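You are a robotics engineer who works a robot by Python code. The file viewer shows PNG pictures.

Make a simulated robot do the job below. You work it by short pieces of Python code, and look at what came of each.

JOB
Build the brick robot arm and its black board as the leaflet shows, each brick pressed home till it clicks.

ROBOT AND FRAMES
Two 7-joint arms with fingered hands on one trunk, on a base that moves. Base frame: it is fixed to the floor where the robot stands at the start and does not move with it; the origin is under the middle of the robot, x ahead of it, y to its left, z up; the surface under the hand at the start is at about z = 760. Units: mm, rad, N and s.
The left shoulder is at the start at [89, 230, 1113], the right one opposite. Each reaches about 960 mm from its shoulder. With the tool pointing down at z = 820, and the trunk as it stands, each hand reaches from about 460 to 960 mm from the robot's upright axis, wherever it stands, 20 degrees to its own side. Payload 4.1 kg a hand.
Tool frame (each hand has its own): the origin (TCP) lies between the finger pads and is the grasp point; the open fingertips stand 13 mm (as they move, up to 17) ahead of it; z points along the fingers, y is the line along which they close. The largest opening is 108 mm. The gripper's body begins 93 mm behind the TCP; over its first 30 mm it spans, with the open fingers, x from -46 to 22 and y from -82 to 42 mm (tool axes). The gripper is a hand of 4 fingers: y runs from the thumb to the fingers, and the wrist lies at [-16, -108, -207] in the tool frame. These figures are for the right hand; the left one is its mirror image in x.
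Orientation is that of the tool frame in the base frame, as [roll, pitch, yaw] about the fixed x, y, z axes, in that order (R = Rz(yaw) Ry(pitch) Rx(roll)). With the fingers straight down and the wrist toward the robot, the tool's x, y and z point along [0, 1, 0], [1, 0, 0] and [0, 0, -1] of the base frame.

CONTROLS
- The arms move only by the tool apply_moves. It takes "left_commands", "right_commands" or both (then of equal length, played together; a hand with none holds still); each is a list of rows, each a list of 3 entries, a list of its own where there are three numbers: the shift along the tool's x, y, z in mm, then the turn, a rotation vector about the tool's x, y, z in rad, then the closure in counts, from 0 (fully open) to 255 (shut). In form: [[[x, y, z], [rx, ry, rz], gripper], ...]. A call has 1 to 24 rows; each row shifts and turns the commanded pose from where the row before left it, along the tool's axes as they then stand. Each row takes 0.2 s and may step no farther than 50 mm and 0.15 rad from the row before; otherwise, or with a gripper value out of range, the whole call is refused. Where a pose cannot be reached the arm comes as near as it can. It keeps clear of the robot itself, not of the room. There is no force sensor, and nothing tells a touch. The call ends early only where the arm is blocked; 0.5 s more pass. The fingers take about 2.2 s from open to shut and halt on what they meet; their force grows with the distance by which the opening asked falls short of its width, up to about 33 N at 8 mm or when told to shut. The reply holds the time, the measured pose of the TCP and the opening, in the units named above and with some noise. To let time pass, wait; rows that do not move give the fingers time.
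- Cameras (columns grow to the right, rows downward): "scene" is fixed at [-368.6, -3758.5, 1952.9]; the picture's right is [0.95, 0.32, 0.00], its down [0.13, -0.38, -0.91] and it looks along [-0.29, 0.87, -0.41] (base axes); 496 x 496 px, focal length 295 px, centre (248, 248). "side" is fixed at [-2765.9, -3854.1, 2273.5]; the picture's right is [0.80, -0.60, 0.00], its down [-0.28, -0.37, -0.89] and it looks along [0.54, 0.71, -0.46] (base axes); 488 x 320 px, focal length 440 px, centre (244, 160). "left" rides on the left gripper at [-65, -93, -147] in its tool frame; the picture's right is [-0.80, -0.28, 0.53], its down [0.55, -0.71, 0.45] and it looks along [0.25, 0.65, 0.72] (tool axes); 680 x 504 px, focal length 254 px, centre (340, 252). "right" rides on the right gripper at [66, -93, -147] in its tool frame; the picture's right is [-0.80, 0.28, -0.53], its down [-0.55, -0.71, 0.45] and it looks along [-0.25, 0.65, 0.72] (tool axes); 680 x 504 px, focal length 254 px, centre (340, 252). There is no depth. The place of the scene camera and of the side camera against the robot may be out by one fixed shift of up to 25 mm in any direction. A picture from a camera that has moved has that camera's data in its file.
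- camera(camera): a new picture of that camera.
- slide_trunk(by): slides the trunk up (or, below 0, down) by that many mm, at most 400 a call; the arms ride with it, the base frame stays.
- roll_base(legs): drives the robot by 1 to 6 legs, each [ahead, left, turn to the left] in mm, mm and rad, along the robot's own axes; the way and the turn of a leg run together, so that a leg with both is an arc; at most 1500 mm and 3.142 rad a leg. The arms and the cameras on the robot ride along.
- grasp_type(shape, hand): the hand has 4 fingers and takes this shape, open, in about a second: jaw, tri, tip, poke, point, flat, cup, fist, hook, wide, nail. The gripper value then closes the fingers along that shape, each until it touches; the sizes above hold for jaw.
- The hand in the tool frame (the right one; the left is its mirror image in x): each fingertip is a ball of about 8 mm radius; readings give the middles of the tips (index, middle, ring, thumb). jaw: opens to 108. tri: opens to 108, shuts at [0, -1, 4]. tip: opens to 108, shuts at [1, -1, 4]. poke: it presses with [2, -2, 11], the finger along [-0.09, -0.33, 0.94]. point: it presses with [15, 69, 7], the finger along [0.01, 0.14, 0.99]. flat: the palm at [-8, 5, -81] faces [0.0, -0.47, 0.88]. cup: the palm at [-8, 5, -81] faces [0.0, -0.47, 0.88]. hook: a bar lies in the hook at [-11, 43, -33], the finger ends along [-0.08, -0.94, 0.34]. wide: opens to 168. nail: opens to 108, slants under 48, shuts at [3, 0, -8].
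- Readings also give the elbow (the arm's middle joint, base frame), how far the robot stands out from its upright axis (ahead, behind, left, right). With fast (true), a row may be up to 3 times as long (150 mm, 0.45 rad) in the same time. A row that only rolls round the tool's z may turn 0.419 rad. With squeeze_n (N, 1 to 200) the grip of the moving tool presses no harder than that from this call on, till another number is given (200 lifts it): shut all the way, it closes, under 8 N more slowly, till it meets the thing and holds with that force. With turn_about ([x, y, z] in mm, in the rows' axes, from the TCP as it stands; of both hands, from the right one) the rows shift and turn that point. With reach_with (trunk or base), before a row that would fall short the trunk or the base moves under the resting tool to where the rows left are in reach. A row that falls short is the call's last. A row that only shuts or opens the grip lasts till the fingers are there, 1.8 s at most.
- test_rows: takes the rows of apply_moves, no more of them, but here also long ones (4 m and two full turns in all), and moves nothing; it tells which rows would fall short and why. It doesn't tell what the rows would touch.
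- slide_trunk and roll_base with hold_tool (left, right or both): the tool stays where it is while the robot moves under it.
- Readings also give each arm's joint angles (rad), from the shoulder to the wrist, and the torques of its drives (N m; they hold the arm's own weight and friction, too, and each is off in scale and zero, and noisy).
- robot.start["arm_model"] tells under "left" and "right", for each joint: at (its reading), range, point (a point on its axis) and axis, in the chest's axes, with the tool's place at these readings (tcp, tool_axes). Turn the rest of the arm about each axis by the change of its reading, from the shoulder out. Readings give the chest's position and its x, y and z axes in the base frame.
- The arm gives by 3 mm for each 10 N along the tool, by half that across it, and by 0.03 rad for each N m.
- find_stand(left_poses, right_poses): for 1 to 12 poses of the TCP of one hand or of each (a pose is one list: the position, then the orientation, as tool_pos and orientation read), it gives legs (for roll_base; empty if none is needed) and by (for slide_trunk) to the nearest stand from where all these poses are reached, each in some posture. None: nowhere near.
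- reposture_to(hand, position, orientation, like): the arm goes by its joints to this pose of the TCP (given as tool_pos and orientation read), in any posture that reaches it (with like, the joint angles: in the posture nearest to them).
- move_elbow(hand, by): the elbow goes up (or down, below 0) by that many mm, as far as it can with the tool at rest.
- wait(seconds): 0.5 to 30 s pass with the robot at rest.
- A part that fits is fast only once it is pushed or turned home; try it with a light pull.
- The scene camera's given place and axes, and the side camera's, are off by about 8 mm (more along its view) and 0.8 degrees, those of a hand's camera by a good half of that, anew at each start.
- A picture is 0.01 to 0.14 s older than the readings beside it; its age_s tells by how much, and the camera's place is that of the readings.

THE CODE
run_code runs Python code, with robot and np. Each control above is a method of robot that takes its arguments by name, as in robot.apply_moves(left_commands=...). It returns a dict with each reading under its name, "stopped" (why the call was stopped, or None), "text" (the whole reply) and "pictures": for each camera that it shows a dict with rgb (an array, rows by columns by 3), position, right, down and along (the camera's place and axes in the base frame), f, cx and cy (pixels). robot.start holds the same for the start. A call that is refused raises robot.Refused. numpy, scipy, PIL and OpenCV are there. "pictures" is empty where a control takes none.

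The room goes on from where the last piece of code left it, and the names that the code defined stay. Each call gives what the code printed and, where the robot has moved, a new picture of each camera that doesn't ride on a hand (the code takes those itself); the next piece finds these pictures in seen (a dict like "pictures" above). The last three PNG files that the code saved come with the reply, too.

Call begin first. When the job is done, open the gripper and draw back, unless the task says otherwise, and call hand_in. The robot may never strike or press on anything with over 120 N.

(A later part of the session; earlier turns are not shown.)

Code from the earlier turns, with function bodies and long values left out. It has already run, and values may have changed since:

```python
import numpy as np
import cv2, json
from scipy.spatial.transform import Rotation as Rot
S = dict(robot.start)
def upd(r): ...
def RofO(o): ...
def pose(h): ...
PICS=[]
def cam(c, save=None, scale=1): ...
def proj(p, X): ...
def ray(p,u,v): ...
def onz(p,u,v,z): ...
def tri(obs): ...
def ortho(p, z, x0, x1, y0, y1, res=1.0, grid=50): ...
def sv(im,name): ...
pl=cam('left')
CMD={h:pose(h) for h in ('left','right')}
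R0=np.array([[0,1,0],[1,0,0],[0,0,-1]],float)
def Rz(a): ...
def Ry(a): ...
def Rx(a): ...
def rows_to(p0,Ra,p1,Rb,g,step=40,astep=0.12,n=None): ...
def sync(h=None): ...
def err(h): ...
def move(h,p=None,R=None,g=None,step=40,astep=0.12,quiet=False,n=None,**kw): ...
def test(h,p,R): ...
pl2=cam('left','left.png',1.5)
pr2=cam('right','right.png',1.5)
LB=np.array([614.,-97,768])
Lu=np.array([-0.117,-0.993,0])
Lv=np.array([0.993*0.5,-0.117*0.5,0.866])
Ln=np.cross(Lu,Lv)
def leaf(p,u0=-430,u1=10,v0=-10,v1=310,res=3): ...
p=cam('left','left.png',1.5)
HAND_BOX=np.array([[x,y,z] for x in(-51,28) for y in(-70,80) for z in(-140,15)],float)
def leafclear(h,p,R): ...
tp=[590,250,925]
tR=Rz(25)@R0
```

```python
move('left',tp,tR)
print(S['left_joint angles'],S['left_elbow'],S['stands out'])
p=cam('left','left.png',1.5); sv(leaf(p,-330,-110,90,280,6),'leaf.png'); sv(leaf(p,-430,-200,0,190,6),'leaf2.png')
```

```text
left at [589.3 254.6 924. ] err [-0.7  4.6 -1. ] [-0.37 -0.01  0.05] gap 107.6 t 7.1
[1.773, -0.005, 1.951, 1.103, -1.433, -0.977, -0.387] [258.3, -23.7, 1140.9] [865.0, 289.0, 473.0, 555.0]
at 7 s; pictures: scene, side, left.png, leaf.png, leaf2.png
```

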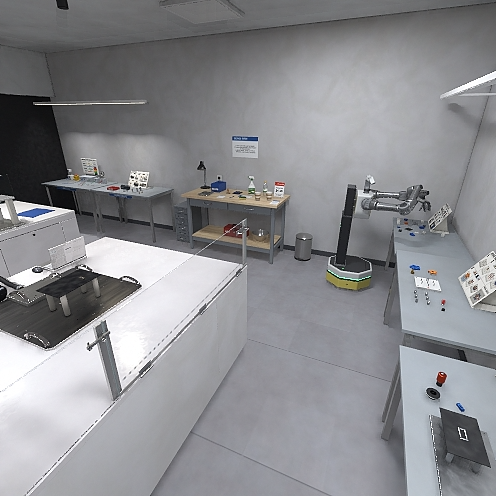

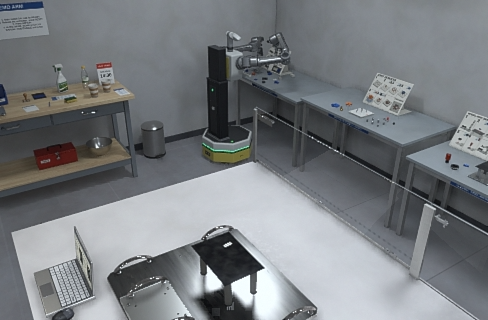

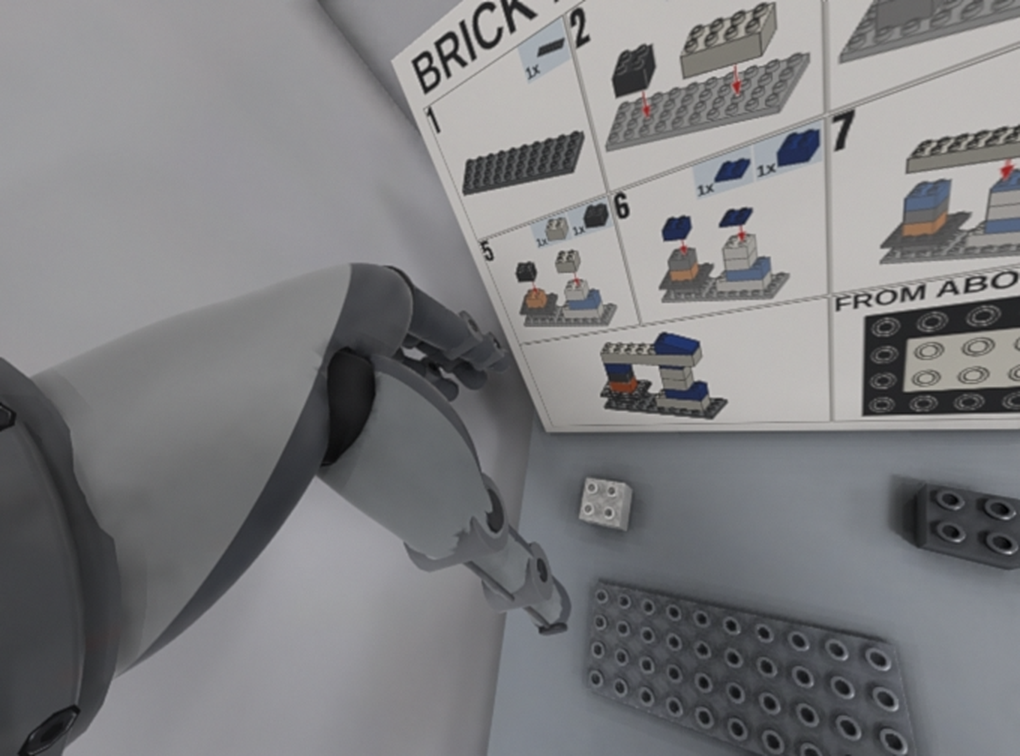

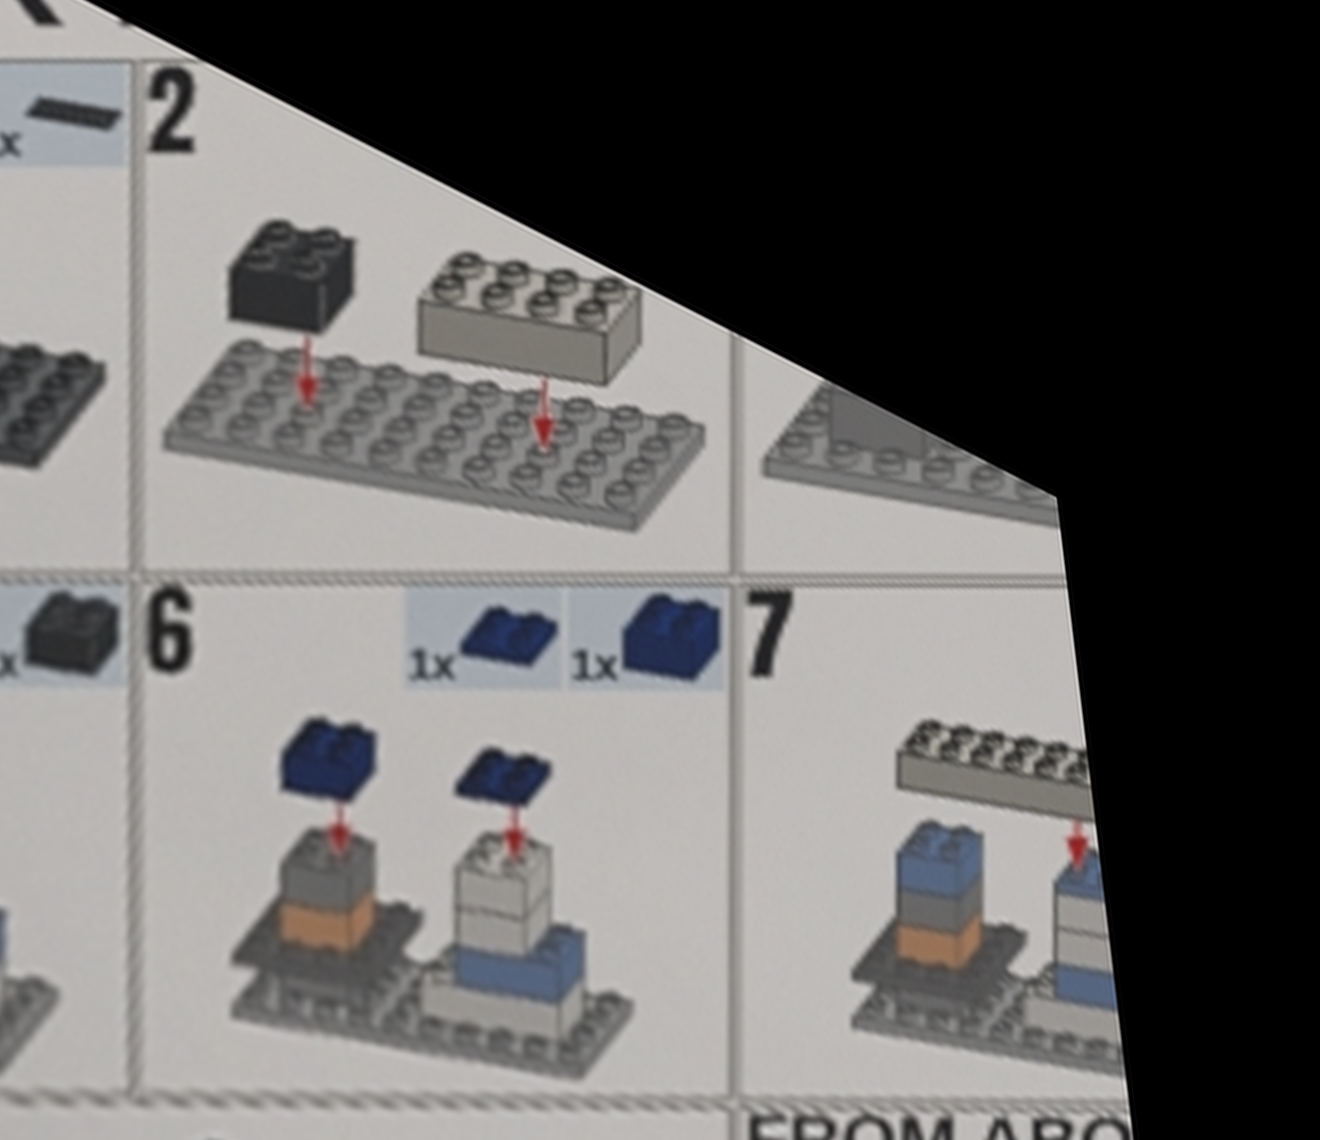

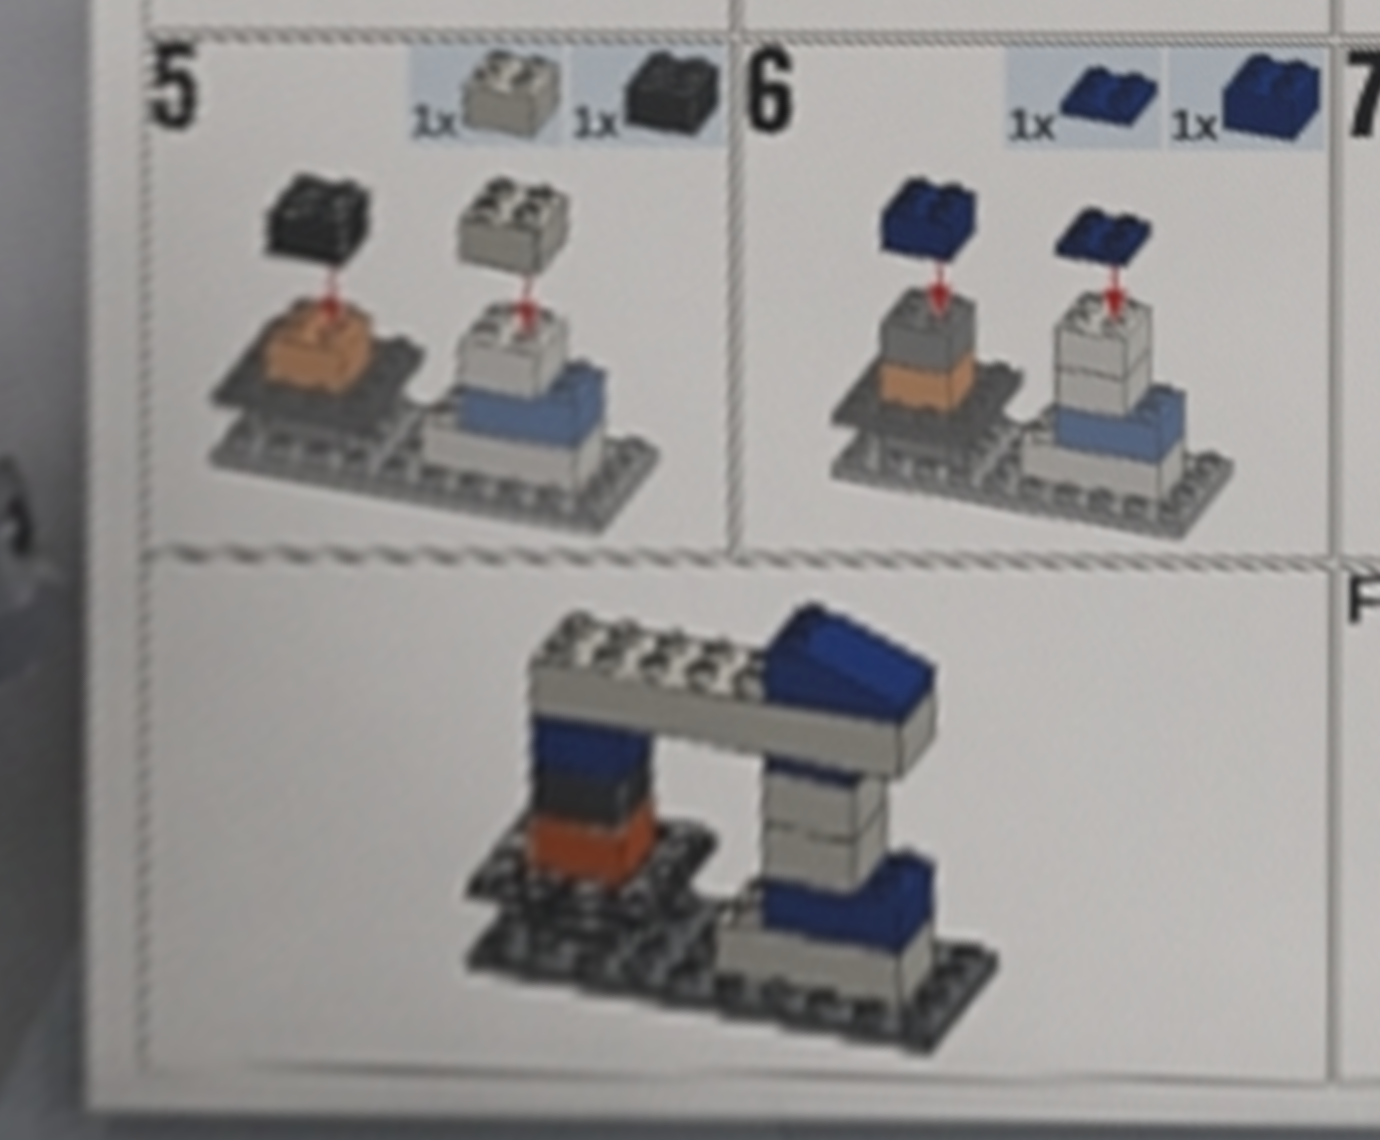

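```python
L=[];C=[]
for i in range(6):
    r=upd(robot.wait(seconds=0.5)); L.append(r['left_tool_pos']+list(np.array(r['left_orientation'])*1000)+r['robot x, y, heading'])
    p=cam('left'); C.append(np.r_[p['position'],p['along']*1000,p['right']*1000])
print(np.array(L)); print(np.array(C))
move('left',[560,150,965],Rz(10)@R0)
p=cam('left','left.png',1.5); sv(leaf(p,-220,0,90,280,6),'leaf.png')
```

```text
[[  589.2    254.7    924.   -3138.       4.    2009.    -199.8   -155.8      0.01]
 [  589.2    254.7    924.   -3138.       4.    2009.    -199.8   -155.8      0.01]
 [  589.2    254.7    924.   -3138.       4.    2009.    -199.8   -155.8      0.01]
 [  589.2    254.7    924.   -3138.       4.    2009.    -199.8   -155.8      0.01]
 [  589.2    254.7    924.   -3138.       4.    2009.    -199.8   -155.8      0.01]
 [  589.2    254.7    924.   -3138.       4.    2009.    -199.8   -155.8      0.01]]
[[ 533.3  156.1 1071.1  482.4  496.3 -721.8   81.4 -845.8 -527.1]
 [ 533.3  156.1 1071.1  482.3  496.3 -721.9   81.5 -845.8 -527.1]
 [ 533.3  156.1 1071.1  482.3  496.3 -721.9   81.5 -845.8 -527.1]
 [ 533.3  156.1 1071.1  482.4  496.3 -721.9   81.4 -845.8 -527.1]
 [ 533.3  156.1 1071.1  482.4  496.3 -721.9   81.5 -845.8 -527.1]
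 [ 533.3  156.1 1071.1  482.3  496.3 -721.9   81.5 -845.8 -527.1]]
left at [559.1 154.1 963.6] err [-0.9  4.1 -1.4] [ 0.02 -0.09  0.15] gap 107.6 t 11.2
at 11 s; pictures: scene, side, left.png, leaf.png
```

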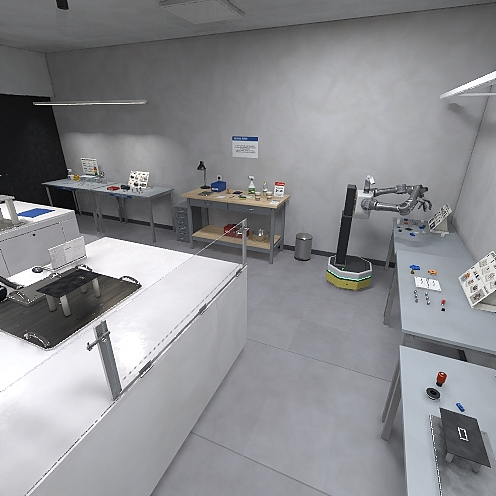

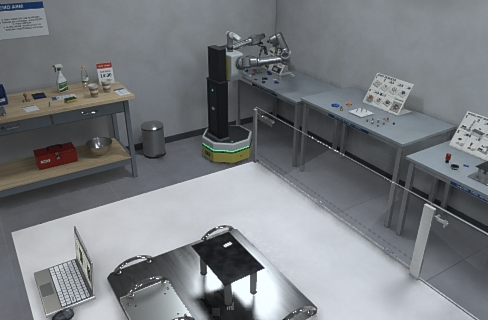

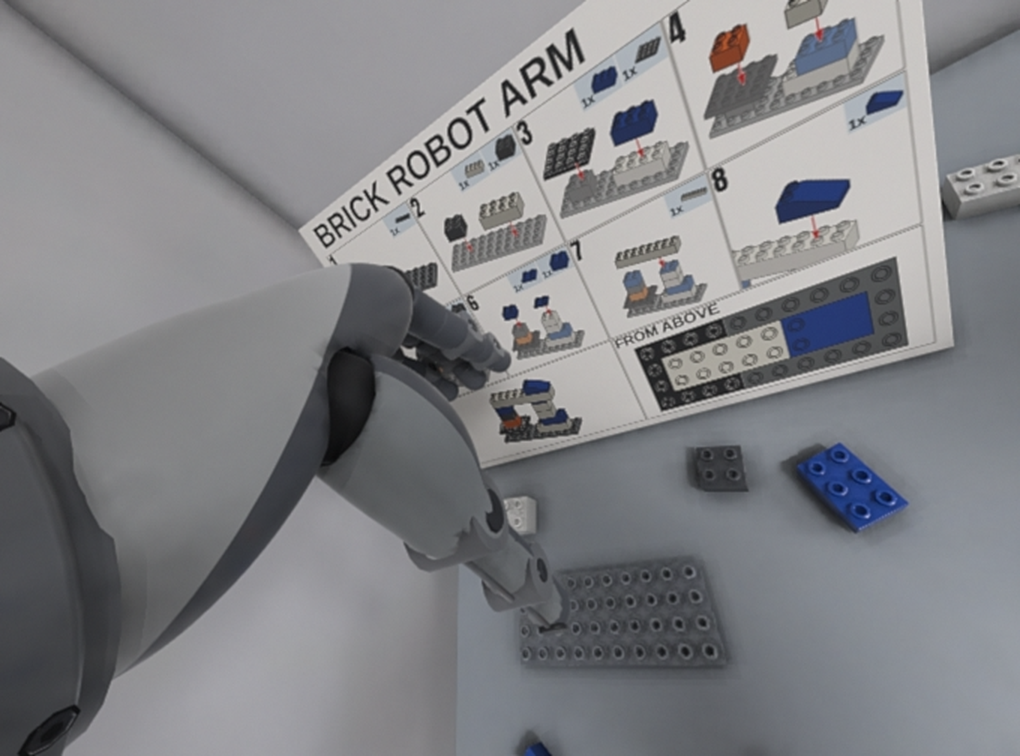

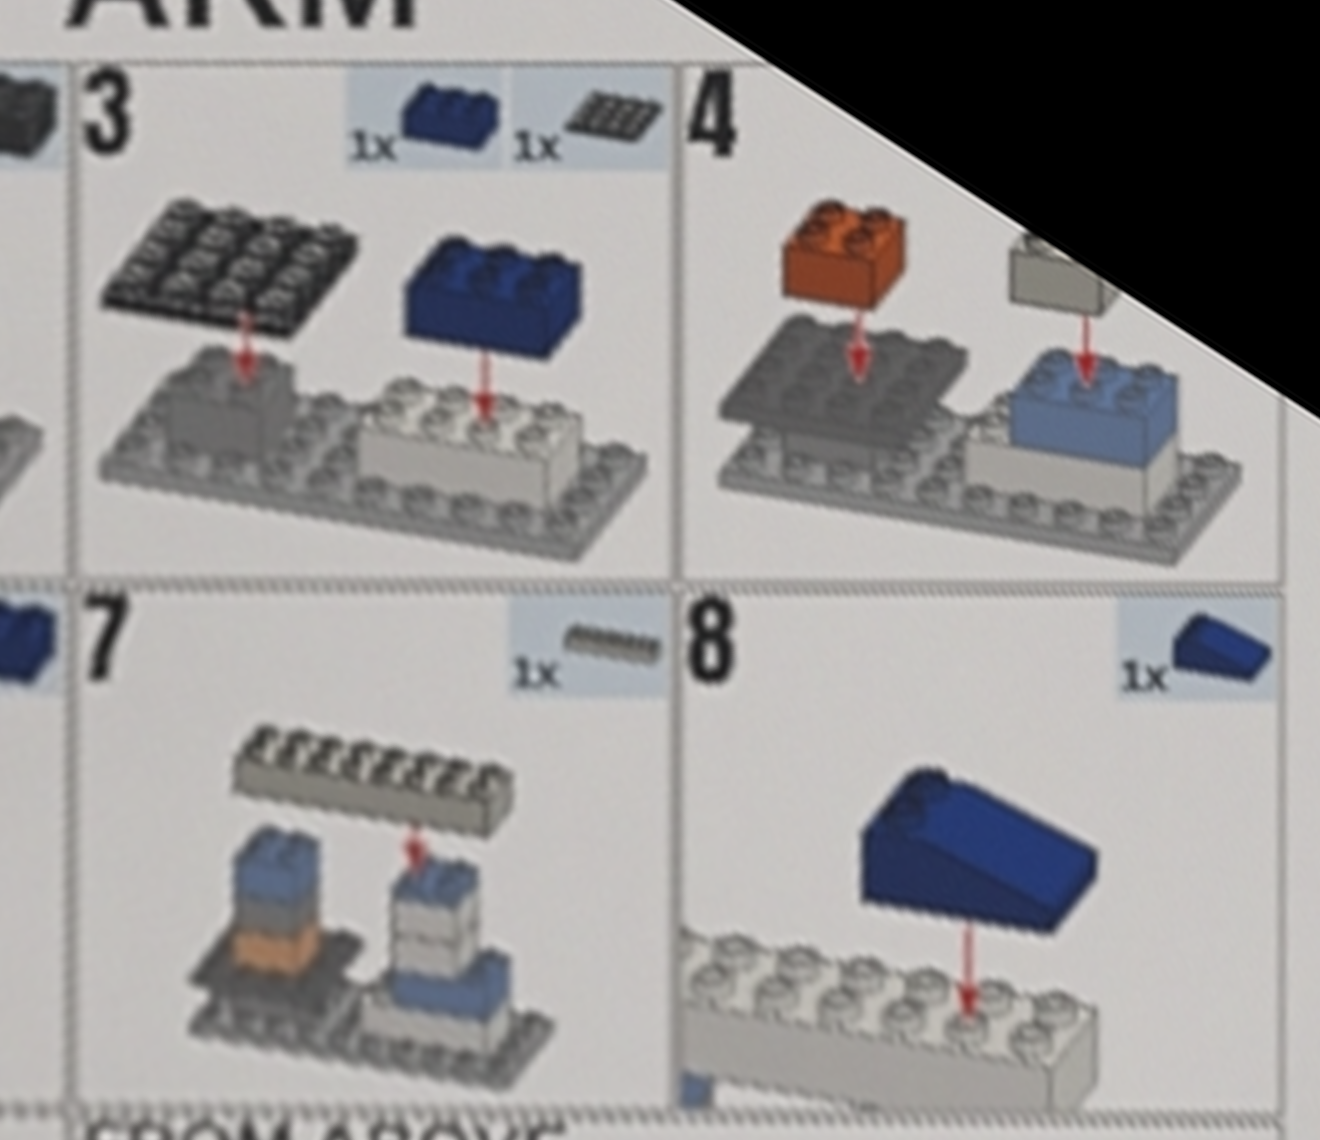

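```python
def mv(h,p=None,R=None,tol=0.3,it=2,quiet=False,**kw):
    # move so that the *measured* pose equals the target; OFF = measured - commanded
    pm,Rm=pose(h); pc,Rc=CMD[h]
    p=TGT[h][0] if p is None else np.array(p,float); R=TGT[h][1] if R is None else R
    TGT[h]=(p,R)
    for i in range(it):
        dp,dR=OFF[h]
        r=move(h,p-dp,dR.T@R,quiet=True,**kw)
        if r['stopped']: return r
        pm,Rm=pose(h); pc,Rc=CMD[h]
        OFF[h]=(pm-pc,Rm@Rc.T)
        e=pm-p; ea=np.degrees(Rot.from_matrix(Rm@R.T).as_rotvec())
        if np.linalg.norm(e)<tol and np.linalg.norm(ea)<0.15: break
        kw.pop('n',None)
    if not quiet: print(h,'at',pm,'e',e,ea,'off',OFF[h][0],'gap',S[h+'_finger_gap'],'t',S['time_s'])
    return r
TGT={h:pose(h) for h in CMD}
OFF={h:(pose(h)[0]-CMD[h][0],pose(h)[1]@CMD[h][1].T) for h in CMD}
mv('left',[490,280,850],Rz(0)@R0)
print(S['left_joint angles'],S['left_elbow'],S['stands out'])
p=cam('left','left.png',2); sv(ortho(p,770,440,560,100,290,6,grid=20),'o.png')
```

```text
left at [489.2 281.7 851.1] e [-0.8  1.7  1.1] [-0.06  0.15 -0.05] off [0.2 2.1 0. ] gap 107.6 t 14.0
[1.937, 0.216, 2.402, 1.435, -1.278, -0.956, -1.438] [257.9, 31.4, 1218.0] [773.0, 289.0, 494.0, 554.0]
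at 14 s; pictures: scene, side, left.png, o.png
```

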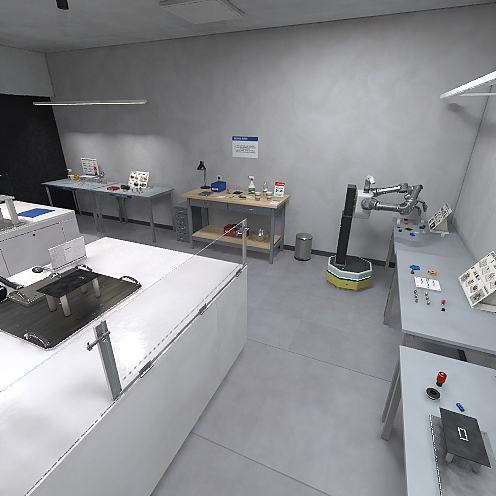

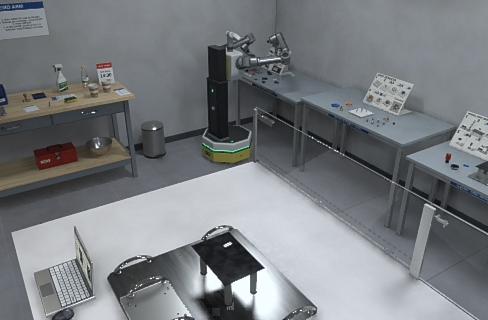

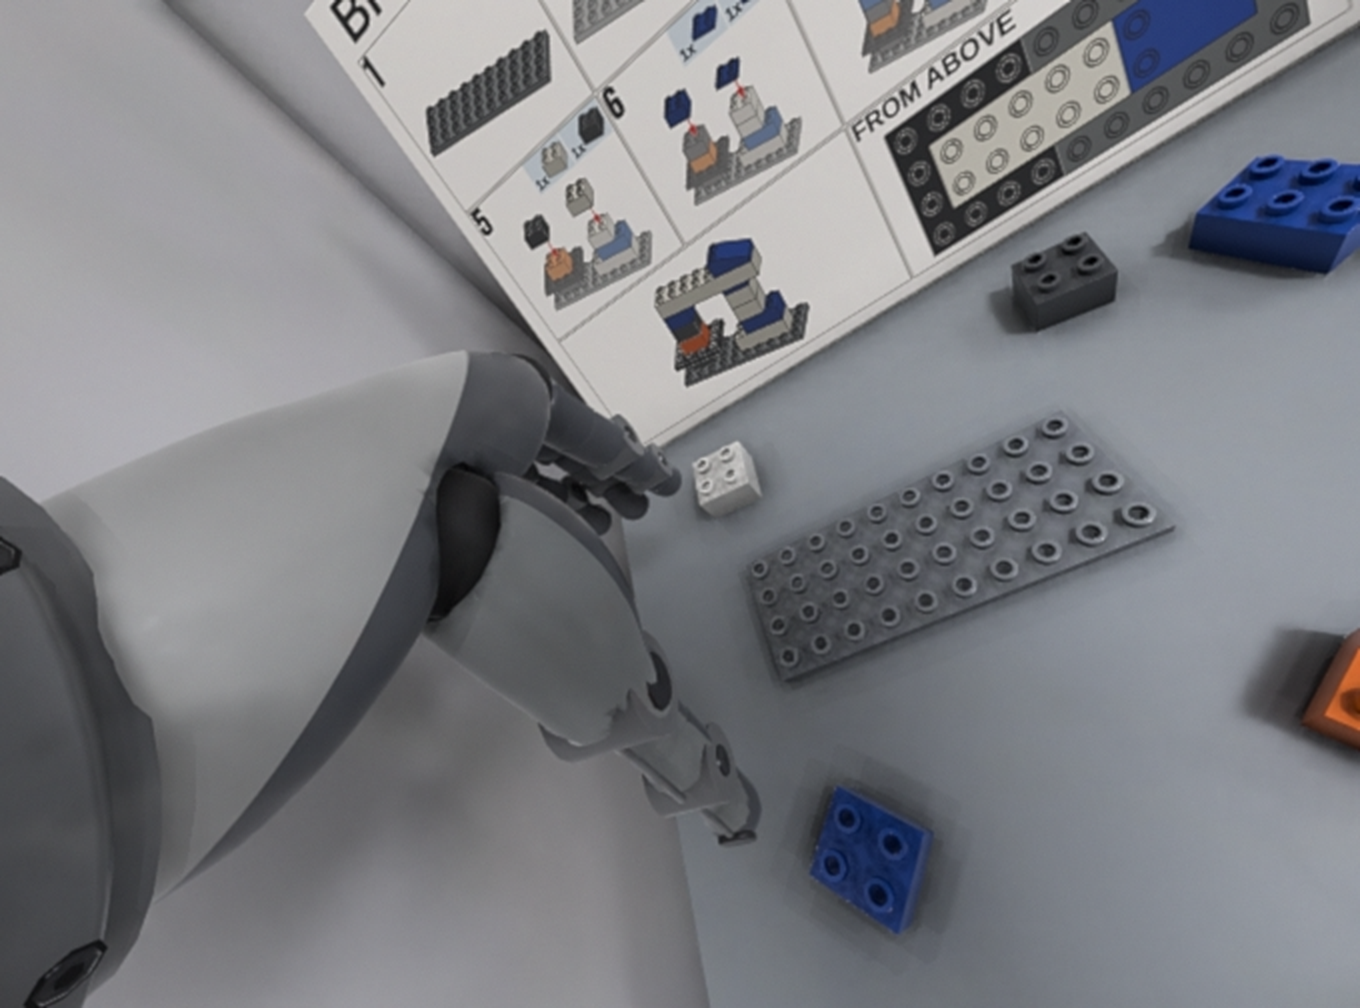

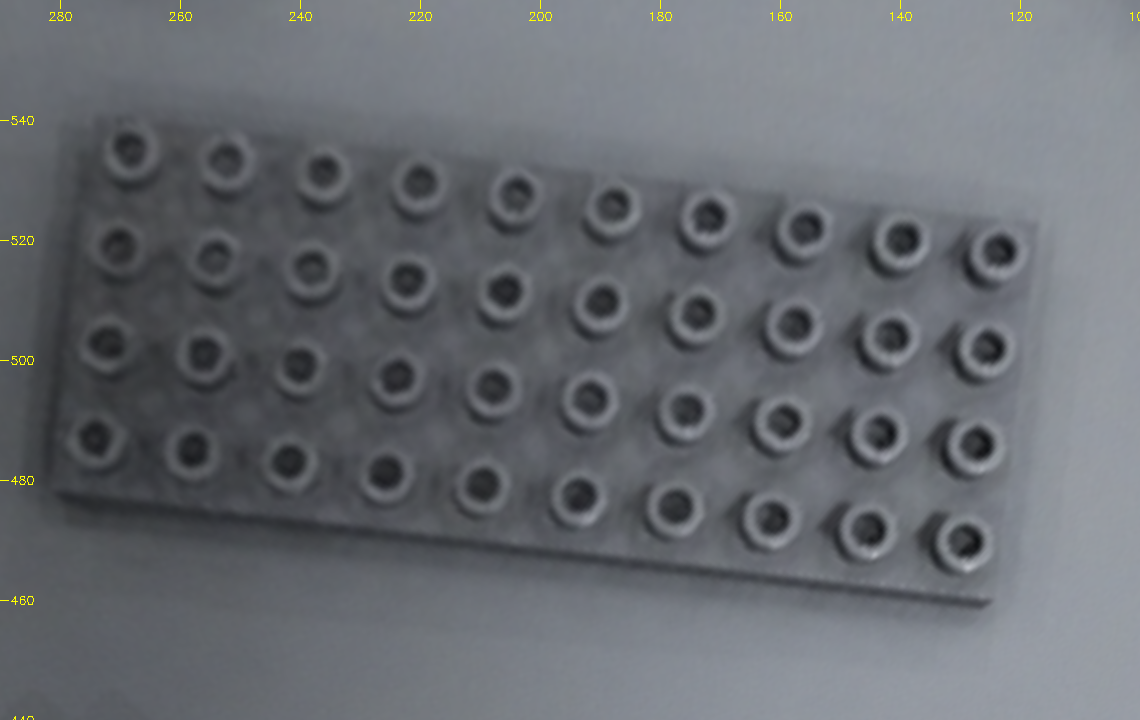

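```python
def vline(obs):
    A=[];b=[]
    for p,u,v in obs:
        d=ray(p,u,v)[:2]; n=np.array([-d[1],d[0]])/np.linalg.norm(d); A.append(n); b.append(n@p['position'][:2])
    return np.linalg.lstsq(np.array(A),np.array(b),rcond=None)[0]
pa=PICS[-1]
print('corner',vline([(pl,165,2),(pl,300,145),(pl2,125/1.5,2),(pl2,400/1.5,238/1.5),(pa,200/2,2),(pa,500/2,308/2)]))
print('baseboard',onz(pl2,640/1.5,590/1.5,0),onz(pl2,695/1.5,750/1.5,0))
AM=robot.start['arm_model']
def fk(h,q,full=False):
    m=AM[h]; R=np.eye(3); t=np.zeros(3); pts=[]; axs=[]
    for i in range(7):
        a=np.array(m['axis'][i]); a=a/np.linalg.norm(a); c=np.array(m['point'][i])
        pts.append(R@c+t); axs.append(R@a)
        Ri=Rot.from_rotvec(a*(q[i]-m['at'][i])).as_matrix()
        t=t+R@(c-Ri@c); R=R@Ri
    p=R@np.array(m['tcp'])+t; Rt=R@np.array(m['tool_axes']).T
    return (p,Rt,np.array(pts),np.array(axs)) if full else (p,Rt)
def chest(): return np.array(S['chest position']), np.array(S['chest axes']).T
def ik(h,p,R,q0,ch=None,iters=100):
    c,Rc=ch or chest(); pt=Rc.T@(np.array(p)-c); Rt=Rc.T@R
    q=np.array(q0,float); rg=np.array(AM[h]['range'])
    for i in range(iters):
        pp,RR,pts,axs=fk(h,q,True)
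        e=np.r_[(pt-pp)/300,Rot.from_matrix(Rt@RR.T).as_rotvec()]
        if np.linalg.norm(e)<1e-4: break
        J=np.vstack([np.cross(axs,pp-pts).T/300,axs.T])
        dq=J.T@np.linalg.solve(J@J.T+1e-3*np.eye(6),e)
        dq*=min(1,0.3/np.abs(dq).max())
        q=np.clip(q+dq,rg[:,0],rg[:,1])
    pp,RR,pts,axs=fk(h,q,True)
    return q,np.linalg.norm(e),c+Rc@pts[3],min((q-rg[:,0]).min(),(rg[:,1]-q).min())
c,Rc=chest(); print(c+Rc@fk('left',S['left_joint angles'])[0], S['left_tool_pos'])
rng=np.random.default_rng(0); rg=np.array(AM['left']['range'])
sol=[]
for i in range(60):
    q,e,el,mg=ik('left',[490,230,820],R0,rng.uniform(rg[:,0],rg[:,1]))
    if e<1e-3: sol.append(np.r_[el,mg,q])
sol=np.array(sol); print(sol[np.argsort(sol[:,1])])
```

```text
corner [950.52 379.28]
baseboard [326.09 457.64   0.  ] [-21.37 502.75   0.  ]
[487.39 282.49 853.32] [489.2, 281.7, 851.1]
[[ 245.31  -58.2  1027.8     0.21    1.49   -0.19    1.67    1.55   -0.79   -1.38   -1.1 ]
 [ 222.93  -44.34  944.51    0.18    1.26   -0.22    1.6     1.82    2.58    1.56    1.87]
 [ 220.01  -39.61  934.74    0.18    1.22   -0.22    1.56    1.81    2.6     1.58    1.9 ]
 [ 254.43  -30.03 1184.68    0.      1.92    0.04    2.57    1.85    2.27    0.97    1.27]
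 [ 254.43  -30.03 1184.68    0.      1.92    0.04    2.57    1.85    2.27    0.97    1.27]
 [ 256.11   -4.44 1205.2     0.1     1.94    0.12    2.47    1.49   -1.21   -0.88   -1.46]
 [ 255.33    1.47 1212.62    0.06    1.95    0.14    2.5     1.49   -1.23   -0.86   -1.47]
 [ 186.21   30.02  852.6     0.      0.91   -0.09    1.12    1.76    2.86    1.73    2.23]
 [ 162.53   92.36  821.11    0.24    0.75    0.08    0.48    1.69   -0.02   -1.76   -0.28]
 [ 158.67  102.25  817.79    0.24    0.73    0.1     0.44    1.69    0.02   -1.76   -0.25]
 [ 126.18  201.69  812.98    0.      0.61    0.34    0.5     1.63   -2.86    1.71    2.84]
 [ 126.18  201.69  812.98    0.      0.61    0.34    0.5     1.63   -2.86    1.71    2.84]
 [ 126.18  201.69  812.98    0.      0.61    0.34    0.5     1.63   -2.86    1.71    2.84]
 [ 126.18  201.69  812.98    0.      0.61    0.34    0.5     1.63   -2.86    1.71    2.84]
 [ 122.1   206.03  811.39    0.3     0.59    0.38    0.12    1.75    0.34   -1.71    0.11]
 [ 119.02  215.71  813.31    0.31    0.59    0.41    0.09    1.76    0.36   -1.7     0.14]
 [ 112.16  251.24  827.58    0.      0.58    0.49    0.34    1.59   -2.7     1.65    3.  ]
 [ 152.07  317.43 1255.91    0.02    1.92    1.14   -2.54    1.49   -1.29    0.21   -2.57]
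 [ 151.19  319.29 1254.39    0.04    1.92    1.15   -2.53    1.49   -1.31    0.22   -2.55]
 [  92.52  334.92  885.83    0.      0.58    0.79   -0.01    1.54   -2.4     1.45   -3.  ]
 [  92.52  334.92  885.83    0.      0.58    0.79   -0.01    1.54   -2.4     1.45   -3.  ]
 [ 138.03  335.92 1248.18    0.      1.9     1.2    -2.57    1.81    0.57   -0.3     1.82]
 [ 138.03  335.92 1248.18    0.      1.9     1.2    -2.57    1.81    0.57   -0.3     1.82]
 [ 138.03  335.92 1248.18    0.      1.9     1.2    -2.57    1.81    0.57   -0.3     1.82]
 [ 137.39  337.12 1247.06    0.01    1.89    1.2    -2.56    1.81    0.58   -0.3     1.81]
 [  91.79  338.78  890.03    0.01    0.58    0.81   -0.03    1.54   -2.39    1.44   -2.99]
 [ 126.45  356.98 1225.59    0.2     1.79    1.27   -2.37    1.84    0.73   -0.41    1.59]
 [  88.48  358.85  915.38    0.09    0.6     0.9    -0.15    1.53   -2.3     1.37   -2.91]
 [  88.03  401.79 1021.09    0.31    0.81    1.19   -0.68    1.5    -2.03    1.06   -2.69]
 [  89.86  404.41 1041.26    0.34    0.87    1.23   -0.8     1.5    -1.99    1.01   -2.66]
 [  80.76  409.39 1038.12    0.65    0.85    1.25   -0.97    1.86    0.9    -1.02    0.93]
 [  85.95  410.58 1080.54    0.65    1.02    1.32   -1.23    1.87    0.92   -0.9     1.03]
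 [  83.3   410.87 1061.42    0.65    0.94    1.29   -1.1     1.86    0.91   -0.95    0.98]]
at 14 s; pictures: none, as the robot has not moved
```

```python
def snap(h,settle=0.5):
    if settle: upd(robot.wait(seconds=settle))
    p=cam(h); p['tool']=pose(h); p['tips']=np.array(S[h+'_fingertips']); p['base']=list(S['robot x, y, heading']); return p
calL=[]
print(pose('left')[0]); calL.append(snap('left')); print(pose('left')[0])
plist=[([500,270,830],Rz(20)@R0),([520,250,850],Rz(45)@R0),([450,270,850],Rz(45)@Ry(-15)@R0),([430,270,870],Rz(10)@Ry(-20)@R0),
       ([520,280,870],Rz(-20)@R0),([540,250,880],Rz(0)@Rx(-20)@R0),([500,270,860],Rz(10)@Rx(18)@R0),([540,240,900],Rz(15)@Ry(12)@R0),([490,230,830],Rz(-7)@R0)]
q=S['left_joint angles']
for p_,R_ in plist:
    q,e,el,mg=ik('left',p_,R_,q); print(p_,round(leafclear('left',p_,R_)),round(e,4),el,round(mg,2),q)
```

```text
[489.2 281.7 851.1]
[489.2 281.4 851. ]
[500, 270, 830] 86 0.0 [ 257.44  -11.28 1193.78] 0.15 [ 1.92  0.09  2.42  1.45 -1.31 -0.71 -1.03]
[520, 250, 850] 88 0.0 [ 245.09  -71.72 1153.5 ] 0.25 [ 1.87 -0.1   2.32  1.36 -1.74 -0.62 -0.08]
[450, 270, 850] 160 0.0 [ 223.75 -110.94 1168.44] 0.21 [ 1.96 -0.2   2.33  1.79 -0.97 -0.46 -0.89]
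[430, 270, 870] 179 0.0 [ 249.15  -69.26 1106.5 ] 0.25 [ 1.73 -0.15  1.98  2.   -0.55 -1.35 -1.52]
[520, 280, 870] 85 0.0001 [ 275.56   35.54 1107.49] 0.52 [ 1.63  0.12  1.85  1.23 -0.93 -1.48 -1.41]
[540, 250, 880] 75 0.0 [ 276.05   47.14 1125.61] 0.55 [ 1.68  0.16  1.96  1.18 -0.93 -1.45 -0.97]
[500, 270, 860] 98 0.0 [ 238.71  -86.2  1058.99] 0.16 [ 1.6  -0.24  1.75  1.5  -1.13 -1.01 -0.97]
[540, 240, 900] 79 0.0001 [ 265.79  -18.12 1116.79] 0.39 [ 1.7  -0.01  1.83  1.12 -1.34 -1.27 -0.56]
[490, 230, 830] 94 0.0 [ 258.99  -42.28 1101.82] 0.32 [ 1.69 -0.08  1.97  1.51 -0.94 -1.3  -1.35]
at 15 s; pictures: scene, side
```

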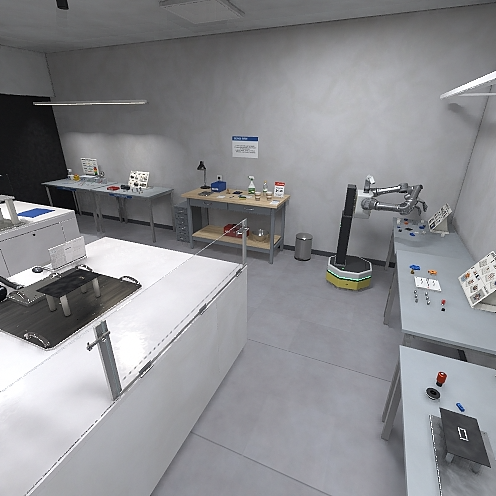

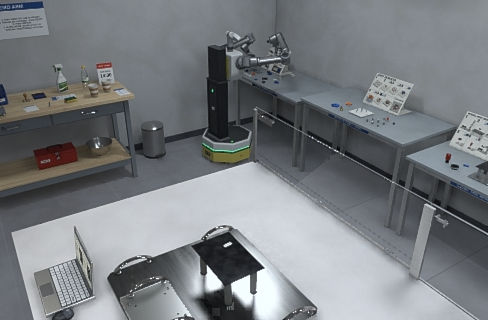

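```python
for p_,R_ in plist:
    r=mv('left',p_,R_,it=1)
    if r['stopped']: break
    calL.append(snap('left')); print('   ',pose('left')[0],S['left_elbow'],S['left_joint angles'],S['chest position'],S['stands out'])
ims=[ortho(p,772,440,560,100,290,2.2,grid=0) for p in calL]
while len(ims)%3: ims.append(ims[0]*0)
sv(np.vstack([np.hstack(ims[i:i+3]) for i in range(0,len(ims),3)]),'o.png')
```

```text
left at [498.8 269.8 828.7] e [-1.2 -0.2 -1.3] [-0.12 -0.51 -0.05] off [-1.   1.9 -1.3] gap 107.6 t 15.7
    [498.9 269.7 828.7] [258.4, -14.1, 1193.5] [1.913, 0.084, 2.398, 1.464, -1.271, -0.733, -1.061] [-192.2, -157.8, 1082.6] [779.0, 289.0, 483.0, 555.0]
left at [519.7 249.5 848.7] e [-0.3 -0.5 -1.3] [-0.06  0.39  0.1 ] off [-1.3  1.4 -2.6] gap 107.6 t 18.1
    [519.9 249.4 848.9] [240.1, -67.0, 1169.3] [1.899, -0.08, 2.374, 1.372, -1.789, -0.583, -0.072] [-192.1, -158.1, 1082.8] [783.0, 289.0, 481.0, 555.0]
left at [451.8 271.7 848.6] e [ 1.8  1.7 -1.4] [ 0.32 -0.15  0.16] off [ 0.5  3.1 -4. ] gap 107.6 t 19.9
    [451.8 271.6 849.6] [221.6, -97.6, 1194.0] [2.004, -0.136, 2.403, 1.805, -0.908, -0.417, -1.025] [-193.4, -156.6, 1083.2] [714.0, 289.0, 498.0, 555.0]
left at [427.5 268.6 871.6] e [-2.5 -1.4  1.6] [-0.13  0.06 -0.19] off [-2.   1.7 -2.4] gap 107.6 t 22.0
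    [427.2 268.9 871.9] [250.0, -31.7, 1202.1] [1.941, 0.037, 2.264, 1.997, -0.63, -1.236, -1.794] [-193.4, -156.2, 1083.1] [699.0, 289.0, 476.0, 555.0]
left at [520.6 280.7 873. ] e [0.6 0.7 3. ] [-0.1  -0.12  0.02] off [-1.4  2.4  0.6] gap 107.6 t 24.3
    [520.1 280.1 870.9] [268.8, 48.0, 1168.1] [1.787, 0.202, 2.142, 1.218, -1.166, -1.319, -1.511] [-193.0, -155.9, 1083.6] [805.0, 289.0, 538.0, 555.0]
left at [539.1 250.9 877.9] e [-0.9  0.9 -2.1] [ 0.35  0.19 -0.  ] off [-2.3  3.3 -1.5] gap 107.6 t 26.4
    [539.1 250.9 877.8] [269.5, 60.3, 1167.1] [1.787, 0.236, 2.183, 1.176, -1.124, -1.326, -1.051] [-193.3, -158.4, 1080.3] [823.0, 289.0, 543.0, 554.0]
left at [499.9 270.2 860.8] e [-0.1  0.2  0.8] [-0.24 -0.35  0.17] off [-2.4  3.5 -0.7] gap 107.6 t 28.6
    [500.7 269.4 859.7] [244.9, -76.5, 1143.1] [1.834, -0.138, 2.147, 1.491, -1.29, -0.764, -1.11] [-193.5, -157.8, 1087.0] [784.0, 289.0, 468.0, 556.0]
left at [542.9 239.8 897.4] e [ 2.9 -0.2 -2.6] [-0.18  0.44 -0.15] off [ 0.5  3.3 -3.3] gap 107.6 t 30.4
    [543.  239.8 897.2] [259.8, -9.9, 1176.9] [1.852, 0.066, 2.185, 1.11, -1.618, -1.063, -0.581] [-191.7, -157.2, 1084.6] [829.0, 289.0, 451.0, 555.0]
left at [488.5 230.  828.2] e [-1.5  0.  -1.8] [ 0.06 -0.45 -0.21] off [-1.   3.3 -5.1] gap 107.6 t 32.2
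    [488.1 230.5 828.4] [256.7, -7.2, 1196.0] [1.902, 0.094, 2.365, 1.496, -1.154, -1.049, -1.539] [-193.2, -157.8, 1086.8] [772.0, 289.0, 458.0, 555.0]
at 33 s; pictures: scene, side, o.png
```

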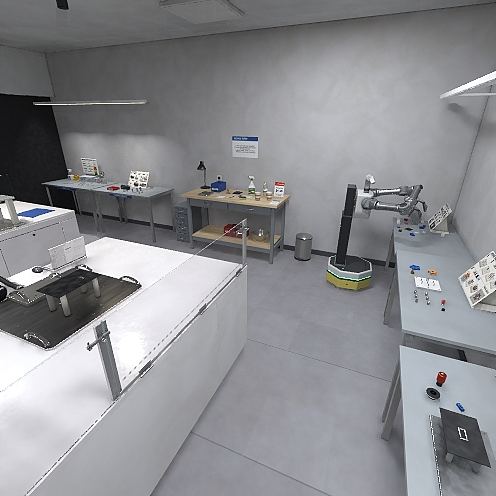

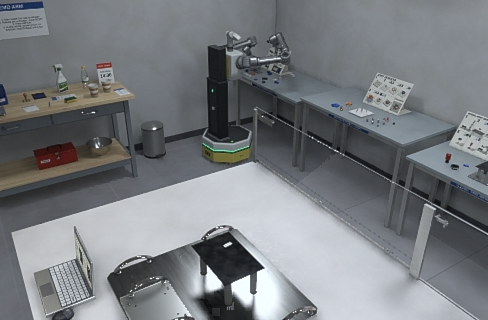

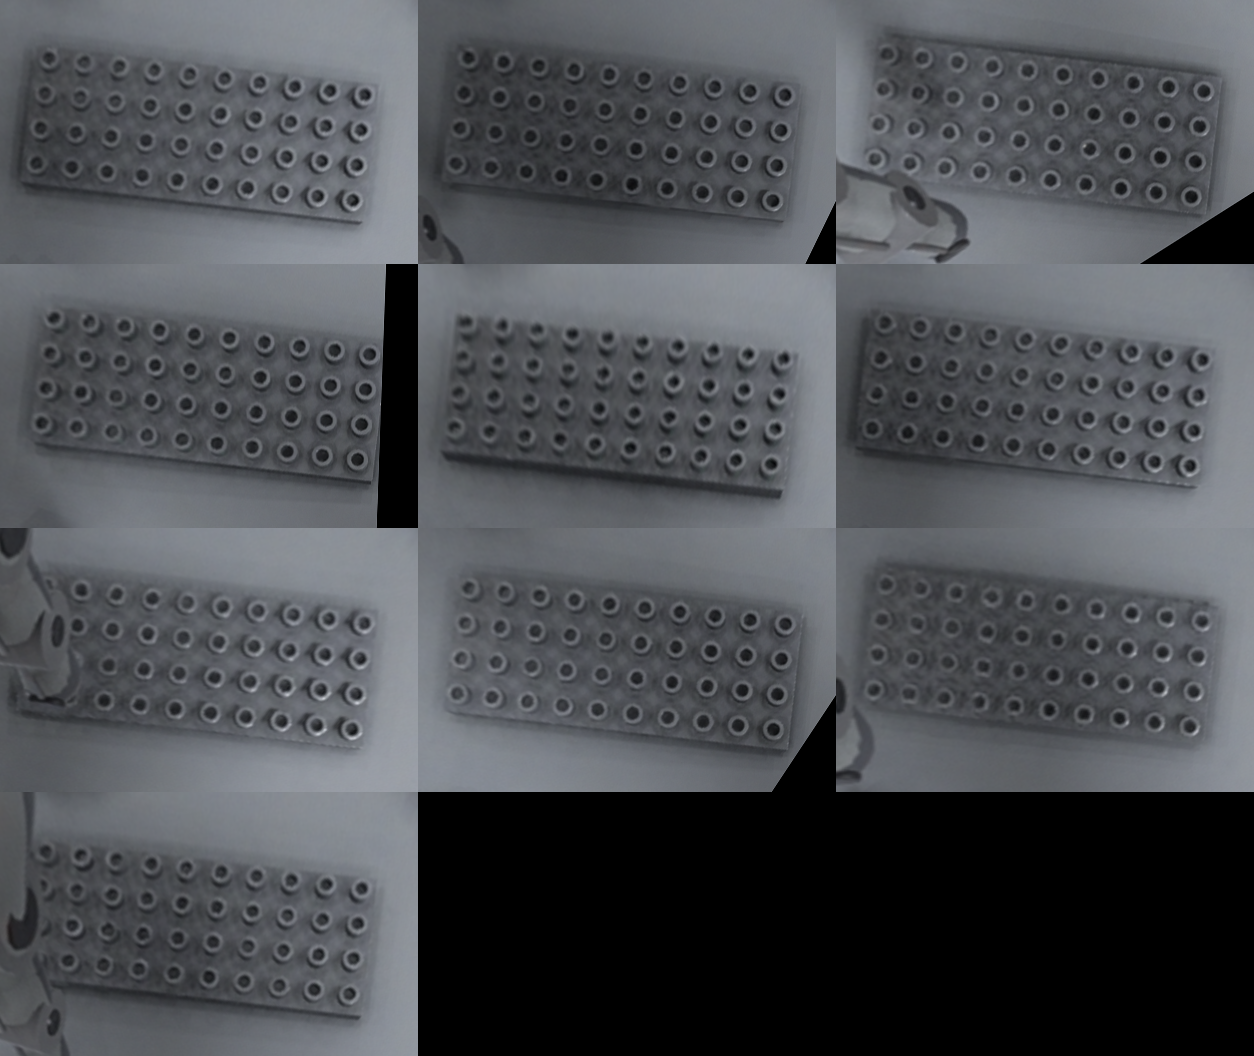

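```python
from scipy.optimize import least_squares
from scipy import ndimage as ndi
def camR(p):
    M=np.stack([p['right'],p['down'],p['along']],1); U,_,Vt=np.linalg.svd(M); return U@Vt
CAL={'left':np.zeros(10),'right':np.zeros(10)}   # dt(3, cam axes), dr(3), df, dcx, dcy, k1
def projc(p,X,cal=None):
    c=CAL[p['cam']] if cal is None else cal
    if '_R' not in p: p['_R']=camR(p)
    R=p['_R']; o=p['position']+R@c[:3]; R=R@Rot.from_rotvec(c[3:6]).as_matrix()
    Q=(np.asarray(X,float)-o)@R
    z=np.maximum(Q[...,2],1e-3); x=Q[...,0]/z; y=Q[...,1]/z; k=1+c[9]*(x*x+y*y)
    f=p['f']+c[6]
    return np.stack([p['cx']+c[7]+f*x*k,p['cy']+c[8]+f*y*k],-1)
def campos(p):
    return p['position']+camR(p)@CAL[p['cam']][:3]
def rayc(p,u,v):
    c=CAL[p['cam']]; R=camR(p)@Rot.from_rotvec(c[3:6]).as_matrix(); f=p['f']+c[6]
    xd=(u-p['cx']-c[7])/f; yd=(v-p['cy']-c[8])/f; x,y=xd,yd
    for i in range(8):
        k=1+c[9]*(x*x+y*y); x=xd/k; y=yd/k
    d=R@np.array([x,y,1]); return d/np.linalg.norm(d)
def onzc(p,u,v,z):
    d=rayc(p,u,v); o=campos(p); return o+d*(z-o[2])/d[2]
def patch(p,o,ex,ey,w,h,res=5,gray=False):
    # plane patch centred at o; image right = ex, image down = ey
    us=np.arange(-w*res,w*res+1)/res; vs=np.arange(-h*res,h*res+1)/res
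    U,V=np.meshgrid(us,vs); P=np.array(o)+U[...,None]*np.array(ex)+V[...,None]*np.array(ey)
    uv=projc(p,P).astype(np.float32)
    src=p['rgb'].astype(np.float32).mean(2) if gray else p['rgb']
    return cv2.remap(src,uv[...,0],uv[...,1],cv2.INTER_CUBIC)
def ringT(res=5,rad=6):
    g=np.arange(-rad*res,rad*res+1)/res; r=np.hypot(*np.meshgrid(g,g))
    T=np.where(r<2.6,-1.0,np.where(r<4.7,1.0,-0.15)); T[r>rad]=0
    return cv2.GaussianBlur(T.astype(np.float32),(0,0),0.5*res)
RT=ringT()
EX=np.array([0,-1.,0]); EY=np.array([-1.,0,0])
def findstud(p,X,s=4,ex=EX,ey=EY):
    im=patch(p,X,ex,ey,6+s,6+s,5,True)
    m=cv2.matchTemplate(im,RT,cv2.TM_CCOEFF_NORMED)
    j,i=np.unravel_index(m.argmax(),m.shape)
    if min(i,j)==0 or max(i,j)==m.shape[0]-1: return X,0
    di=0.5*(m[j,i-1]-m[j,i+1])/(m[j,i-1]-2*m[j,i]+m[j,i+1]); dj=0.5*(m[j-1,i]-m[j+1,i])/(m[j-1,i]-2*m[j,i]+m[j+1,i])
    return np.array(X)+ex*((i+di)/5-s)+ey*((j+dj)/5-s), float(m[j,i])
def grid(b,nc=10,nr=4):
    # b: x,y,z,yaw(deg),pitch ; columns run to the right (-y)
    R=Rz(b[3]); return np.array([np.array(b[:3])+R@np.array([(r-(nr-1)/2)*b[4],-(c-(nc-1)/2)*b[4],0]) for c in range(nc) for r in range(nr)])
B=np.array([501.5,198.5,772,-6.8,16.0])
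def detect(pics,B,s=4,th=0.55):
    obs=[]
    for k,p in enumerate(pics):
        for i,X in enumerate(grid(B)):
            Y,sc=findstud(p,X,s)
            if sc>th: obs.append((k,i,*projc(p,Y),sc))
    return np.array(obs)
def calib(pics,h,B,free,s=4):
    obs=detect(pics,B,s)
    def res(x):
        c=CAL[h].copy(); c[free]=x[5:]; G=grid(x[:5]); out=[]
        for k,p in enumerate(pics):
            o=obs[obs[:,0]==k]; out.append(projc(p,G[o[:,1].astype(int)],c)-o[:,2:4])
        return np.vstack(out).ravel()
    s=least_squares(res,np.r_[B,CAL[h][free]],loss='soft_l1',f_scale=0.3,x_scale='jac')
    CAL[h][free]=s.x[5:]; r=s.fun.reshape(-1,2)
    print('n',len(obs),'rms',np.sqrt((r**2).mean()),'B',s.x[:5],'cal',CAL[h][:3],np.degrees(CAL[h][3:6]),CAL[h][6:9],round(CAL[h][9],4))
    for k in range(len(pics)): print('  ',k,(obs[:,0]==k).sum(),r[obs[:,0]==k].mean(0),r[obs[:,0]==k].std(0))
    return s.x[:5]
B=calib(calL,'left',B,list(range(6)))
B=calib(calL,'left',B,list(range(10)),2)
```

```text
n 390 rms 0.4291833522211987 B [503.93 202.23 771.49  -6.72  15.86] cal [-1.99 -2.82  7.9 ] [-0.74  0.23  0.45] [0. 0. 0.] 0.0
   0 40 [0.23 0.02] [0.22 0.31]
   1 40 [-0.13 -0.3 ] [0.15 0.13]
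   2 40 [0.21 0.14] [0.17 0.12]
   3 40 [-0.32  0.07] [0.28 0.41]
   4 39 [ 0.53 -0.43] [0.14 0.14]
   5 40 [-0.24  1.15] [0.16 0.21]
   6 34 [0.04 0.3 ] [0.33 0.22]
   7 40 [-0.04 -0.37] [0.18 0.42]
   8 40 [-0.19  0.06] [0.12 0.09]
   9 37 [ 0.18 -0.24] [0.2  0.34]
n 390 rms 0.39034523045489566 B [503.64 202.14 771.56  -6.79  15.82] cal [-1.79 -2.17  8.7 ] [-0.46 -0.8   0.61] [-3.55 -4.39 -0.15] -0.0081
   0 40 [0.14 0.11] [0.23 0.23]
   1 40 [-0.03 -0.26] [0.19 0.13]
   2 40 [0.14 0.08] [0.17 0.27]
   3 40 [-0.31  0.09] [0.19 0.27]
   4 39 [ 0.31 -0.32] [0.2  0.09]
   5 40 [-0.28  1.13] [0.25 0.1 ]
   6 34 [0.16 0.19] [0.38 0.2 ]
   7 40 [-0.01 -0.38] [0.12 0.36]
   8 40 [-0.15  0.06] [0.14 0.17]
   9 37 [ 0.13 -0.14] [0.26 0.18]
at 33 s; pictures: none, as the robot has not moved
```

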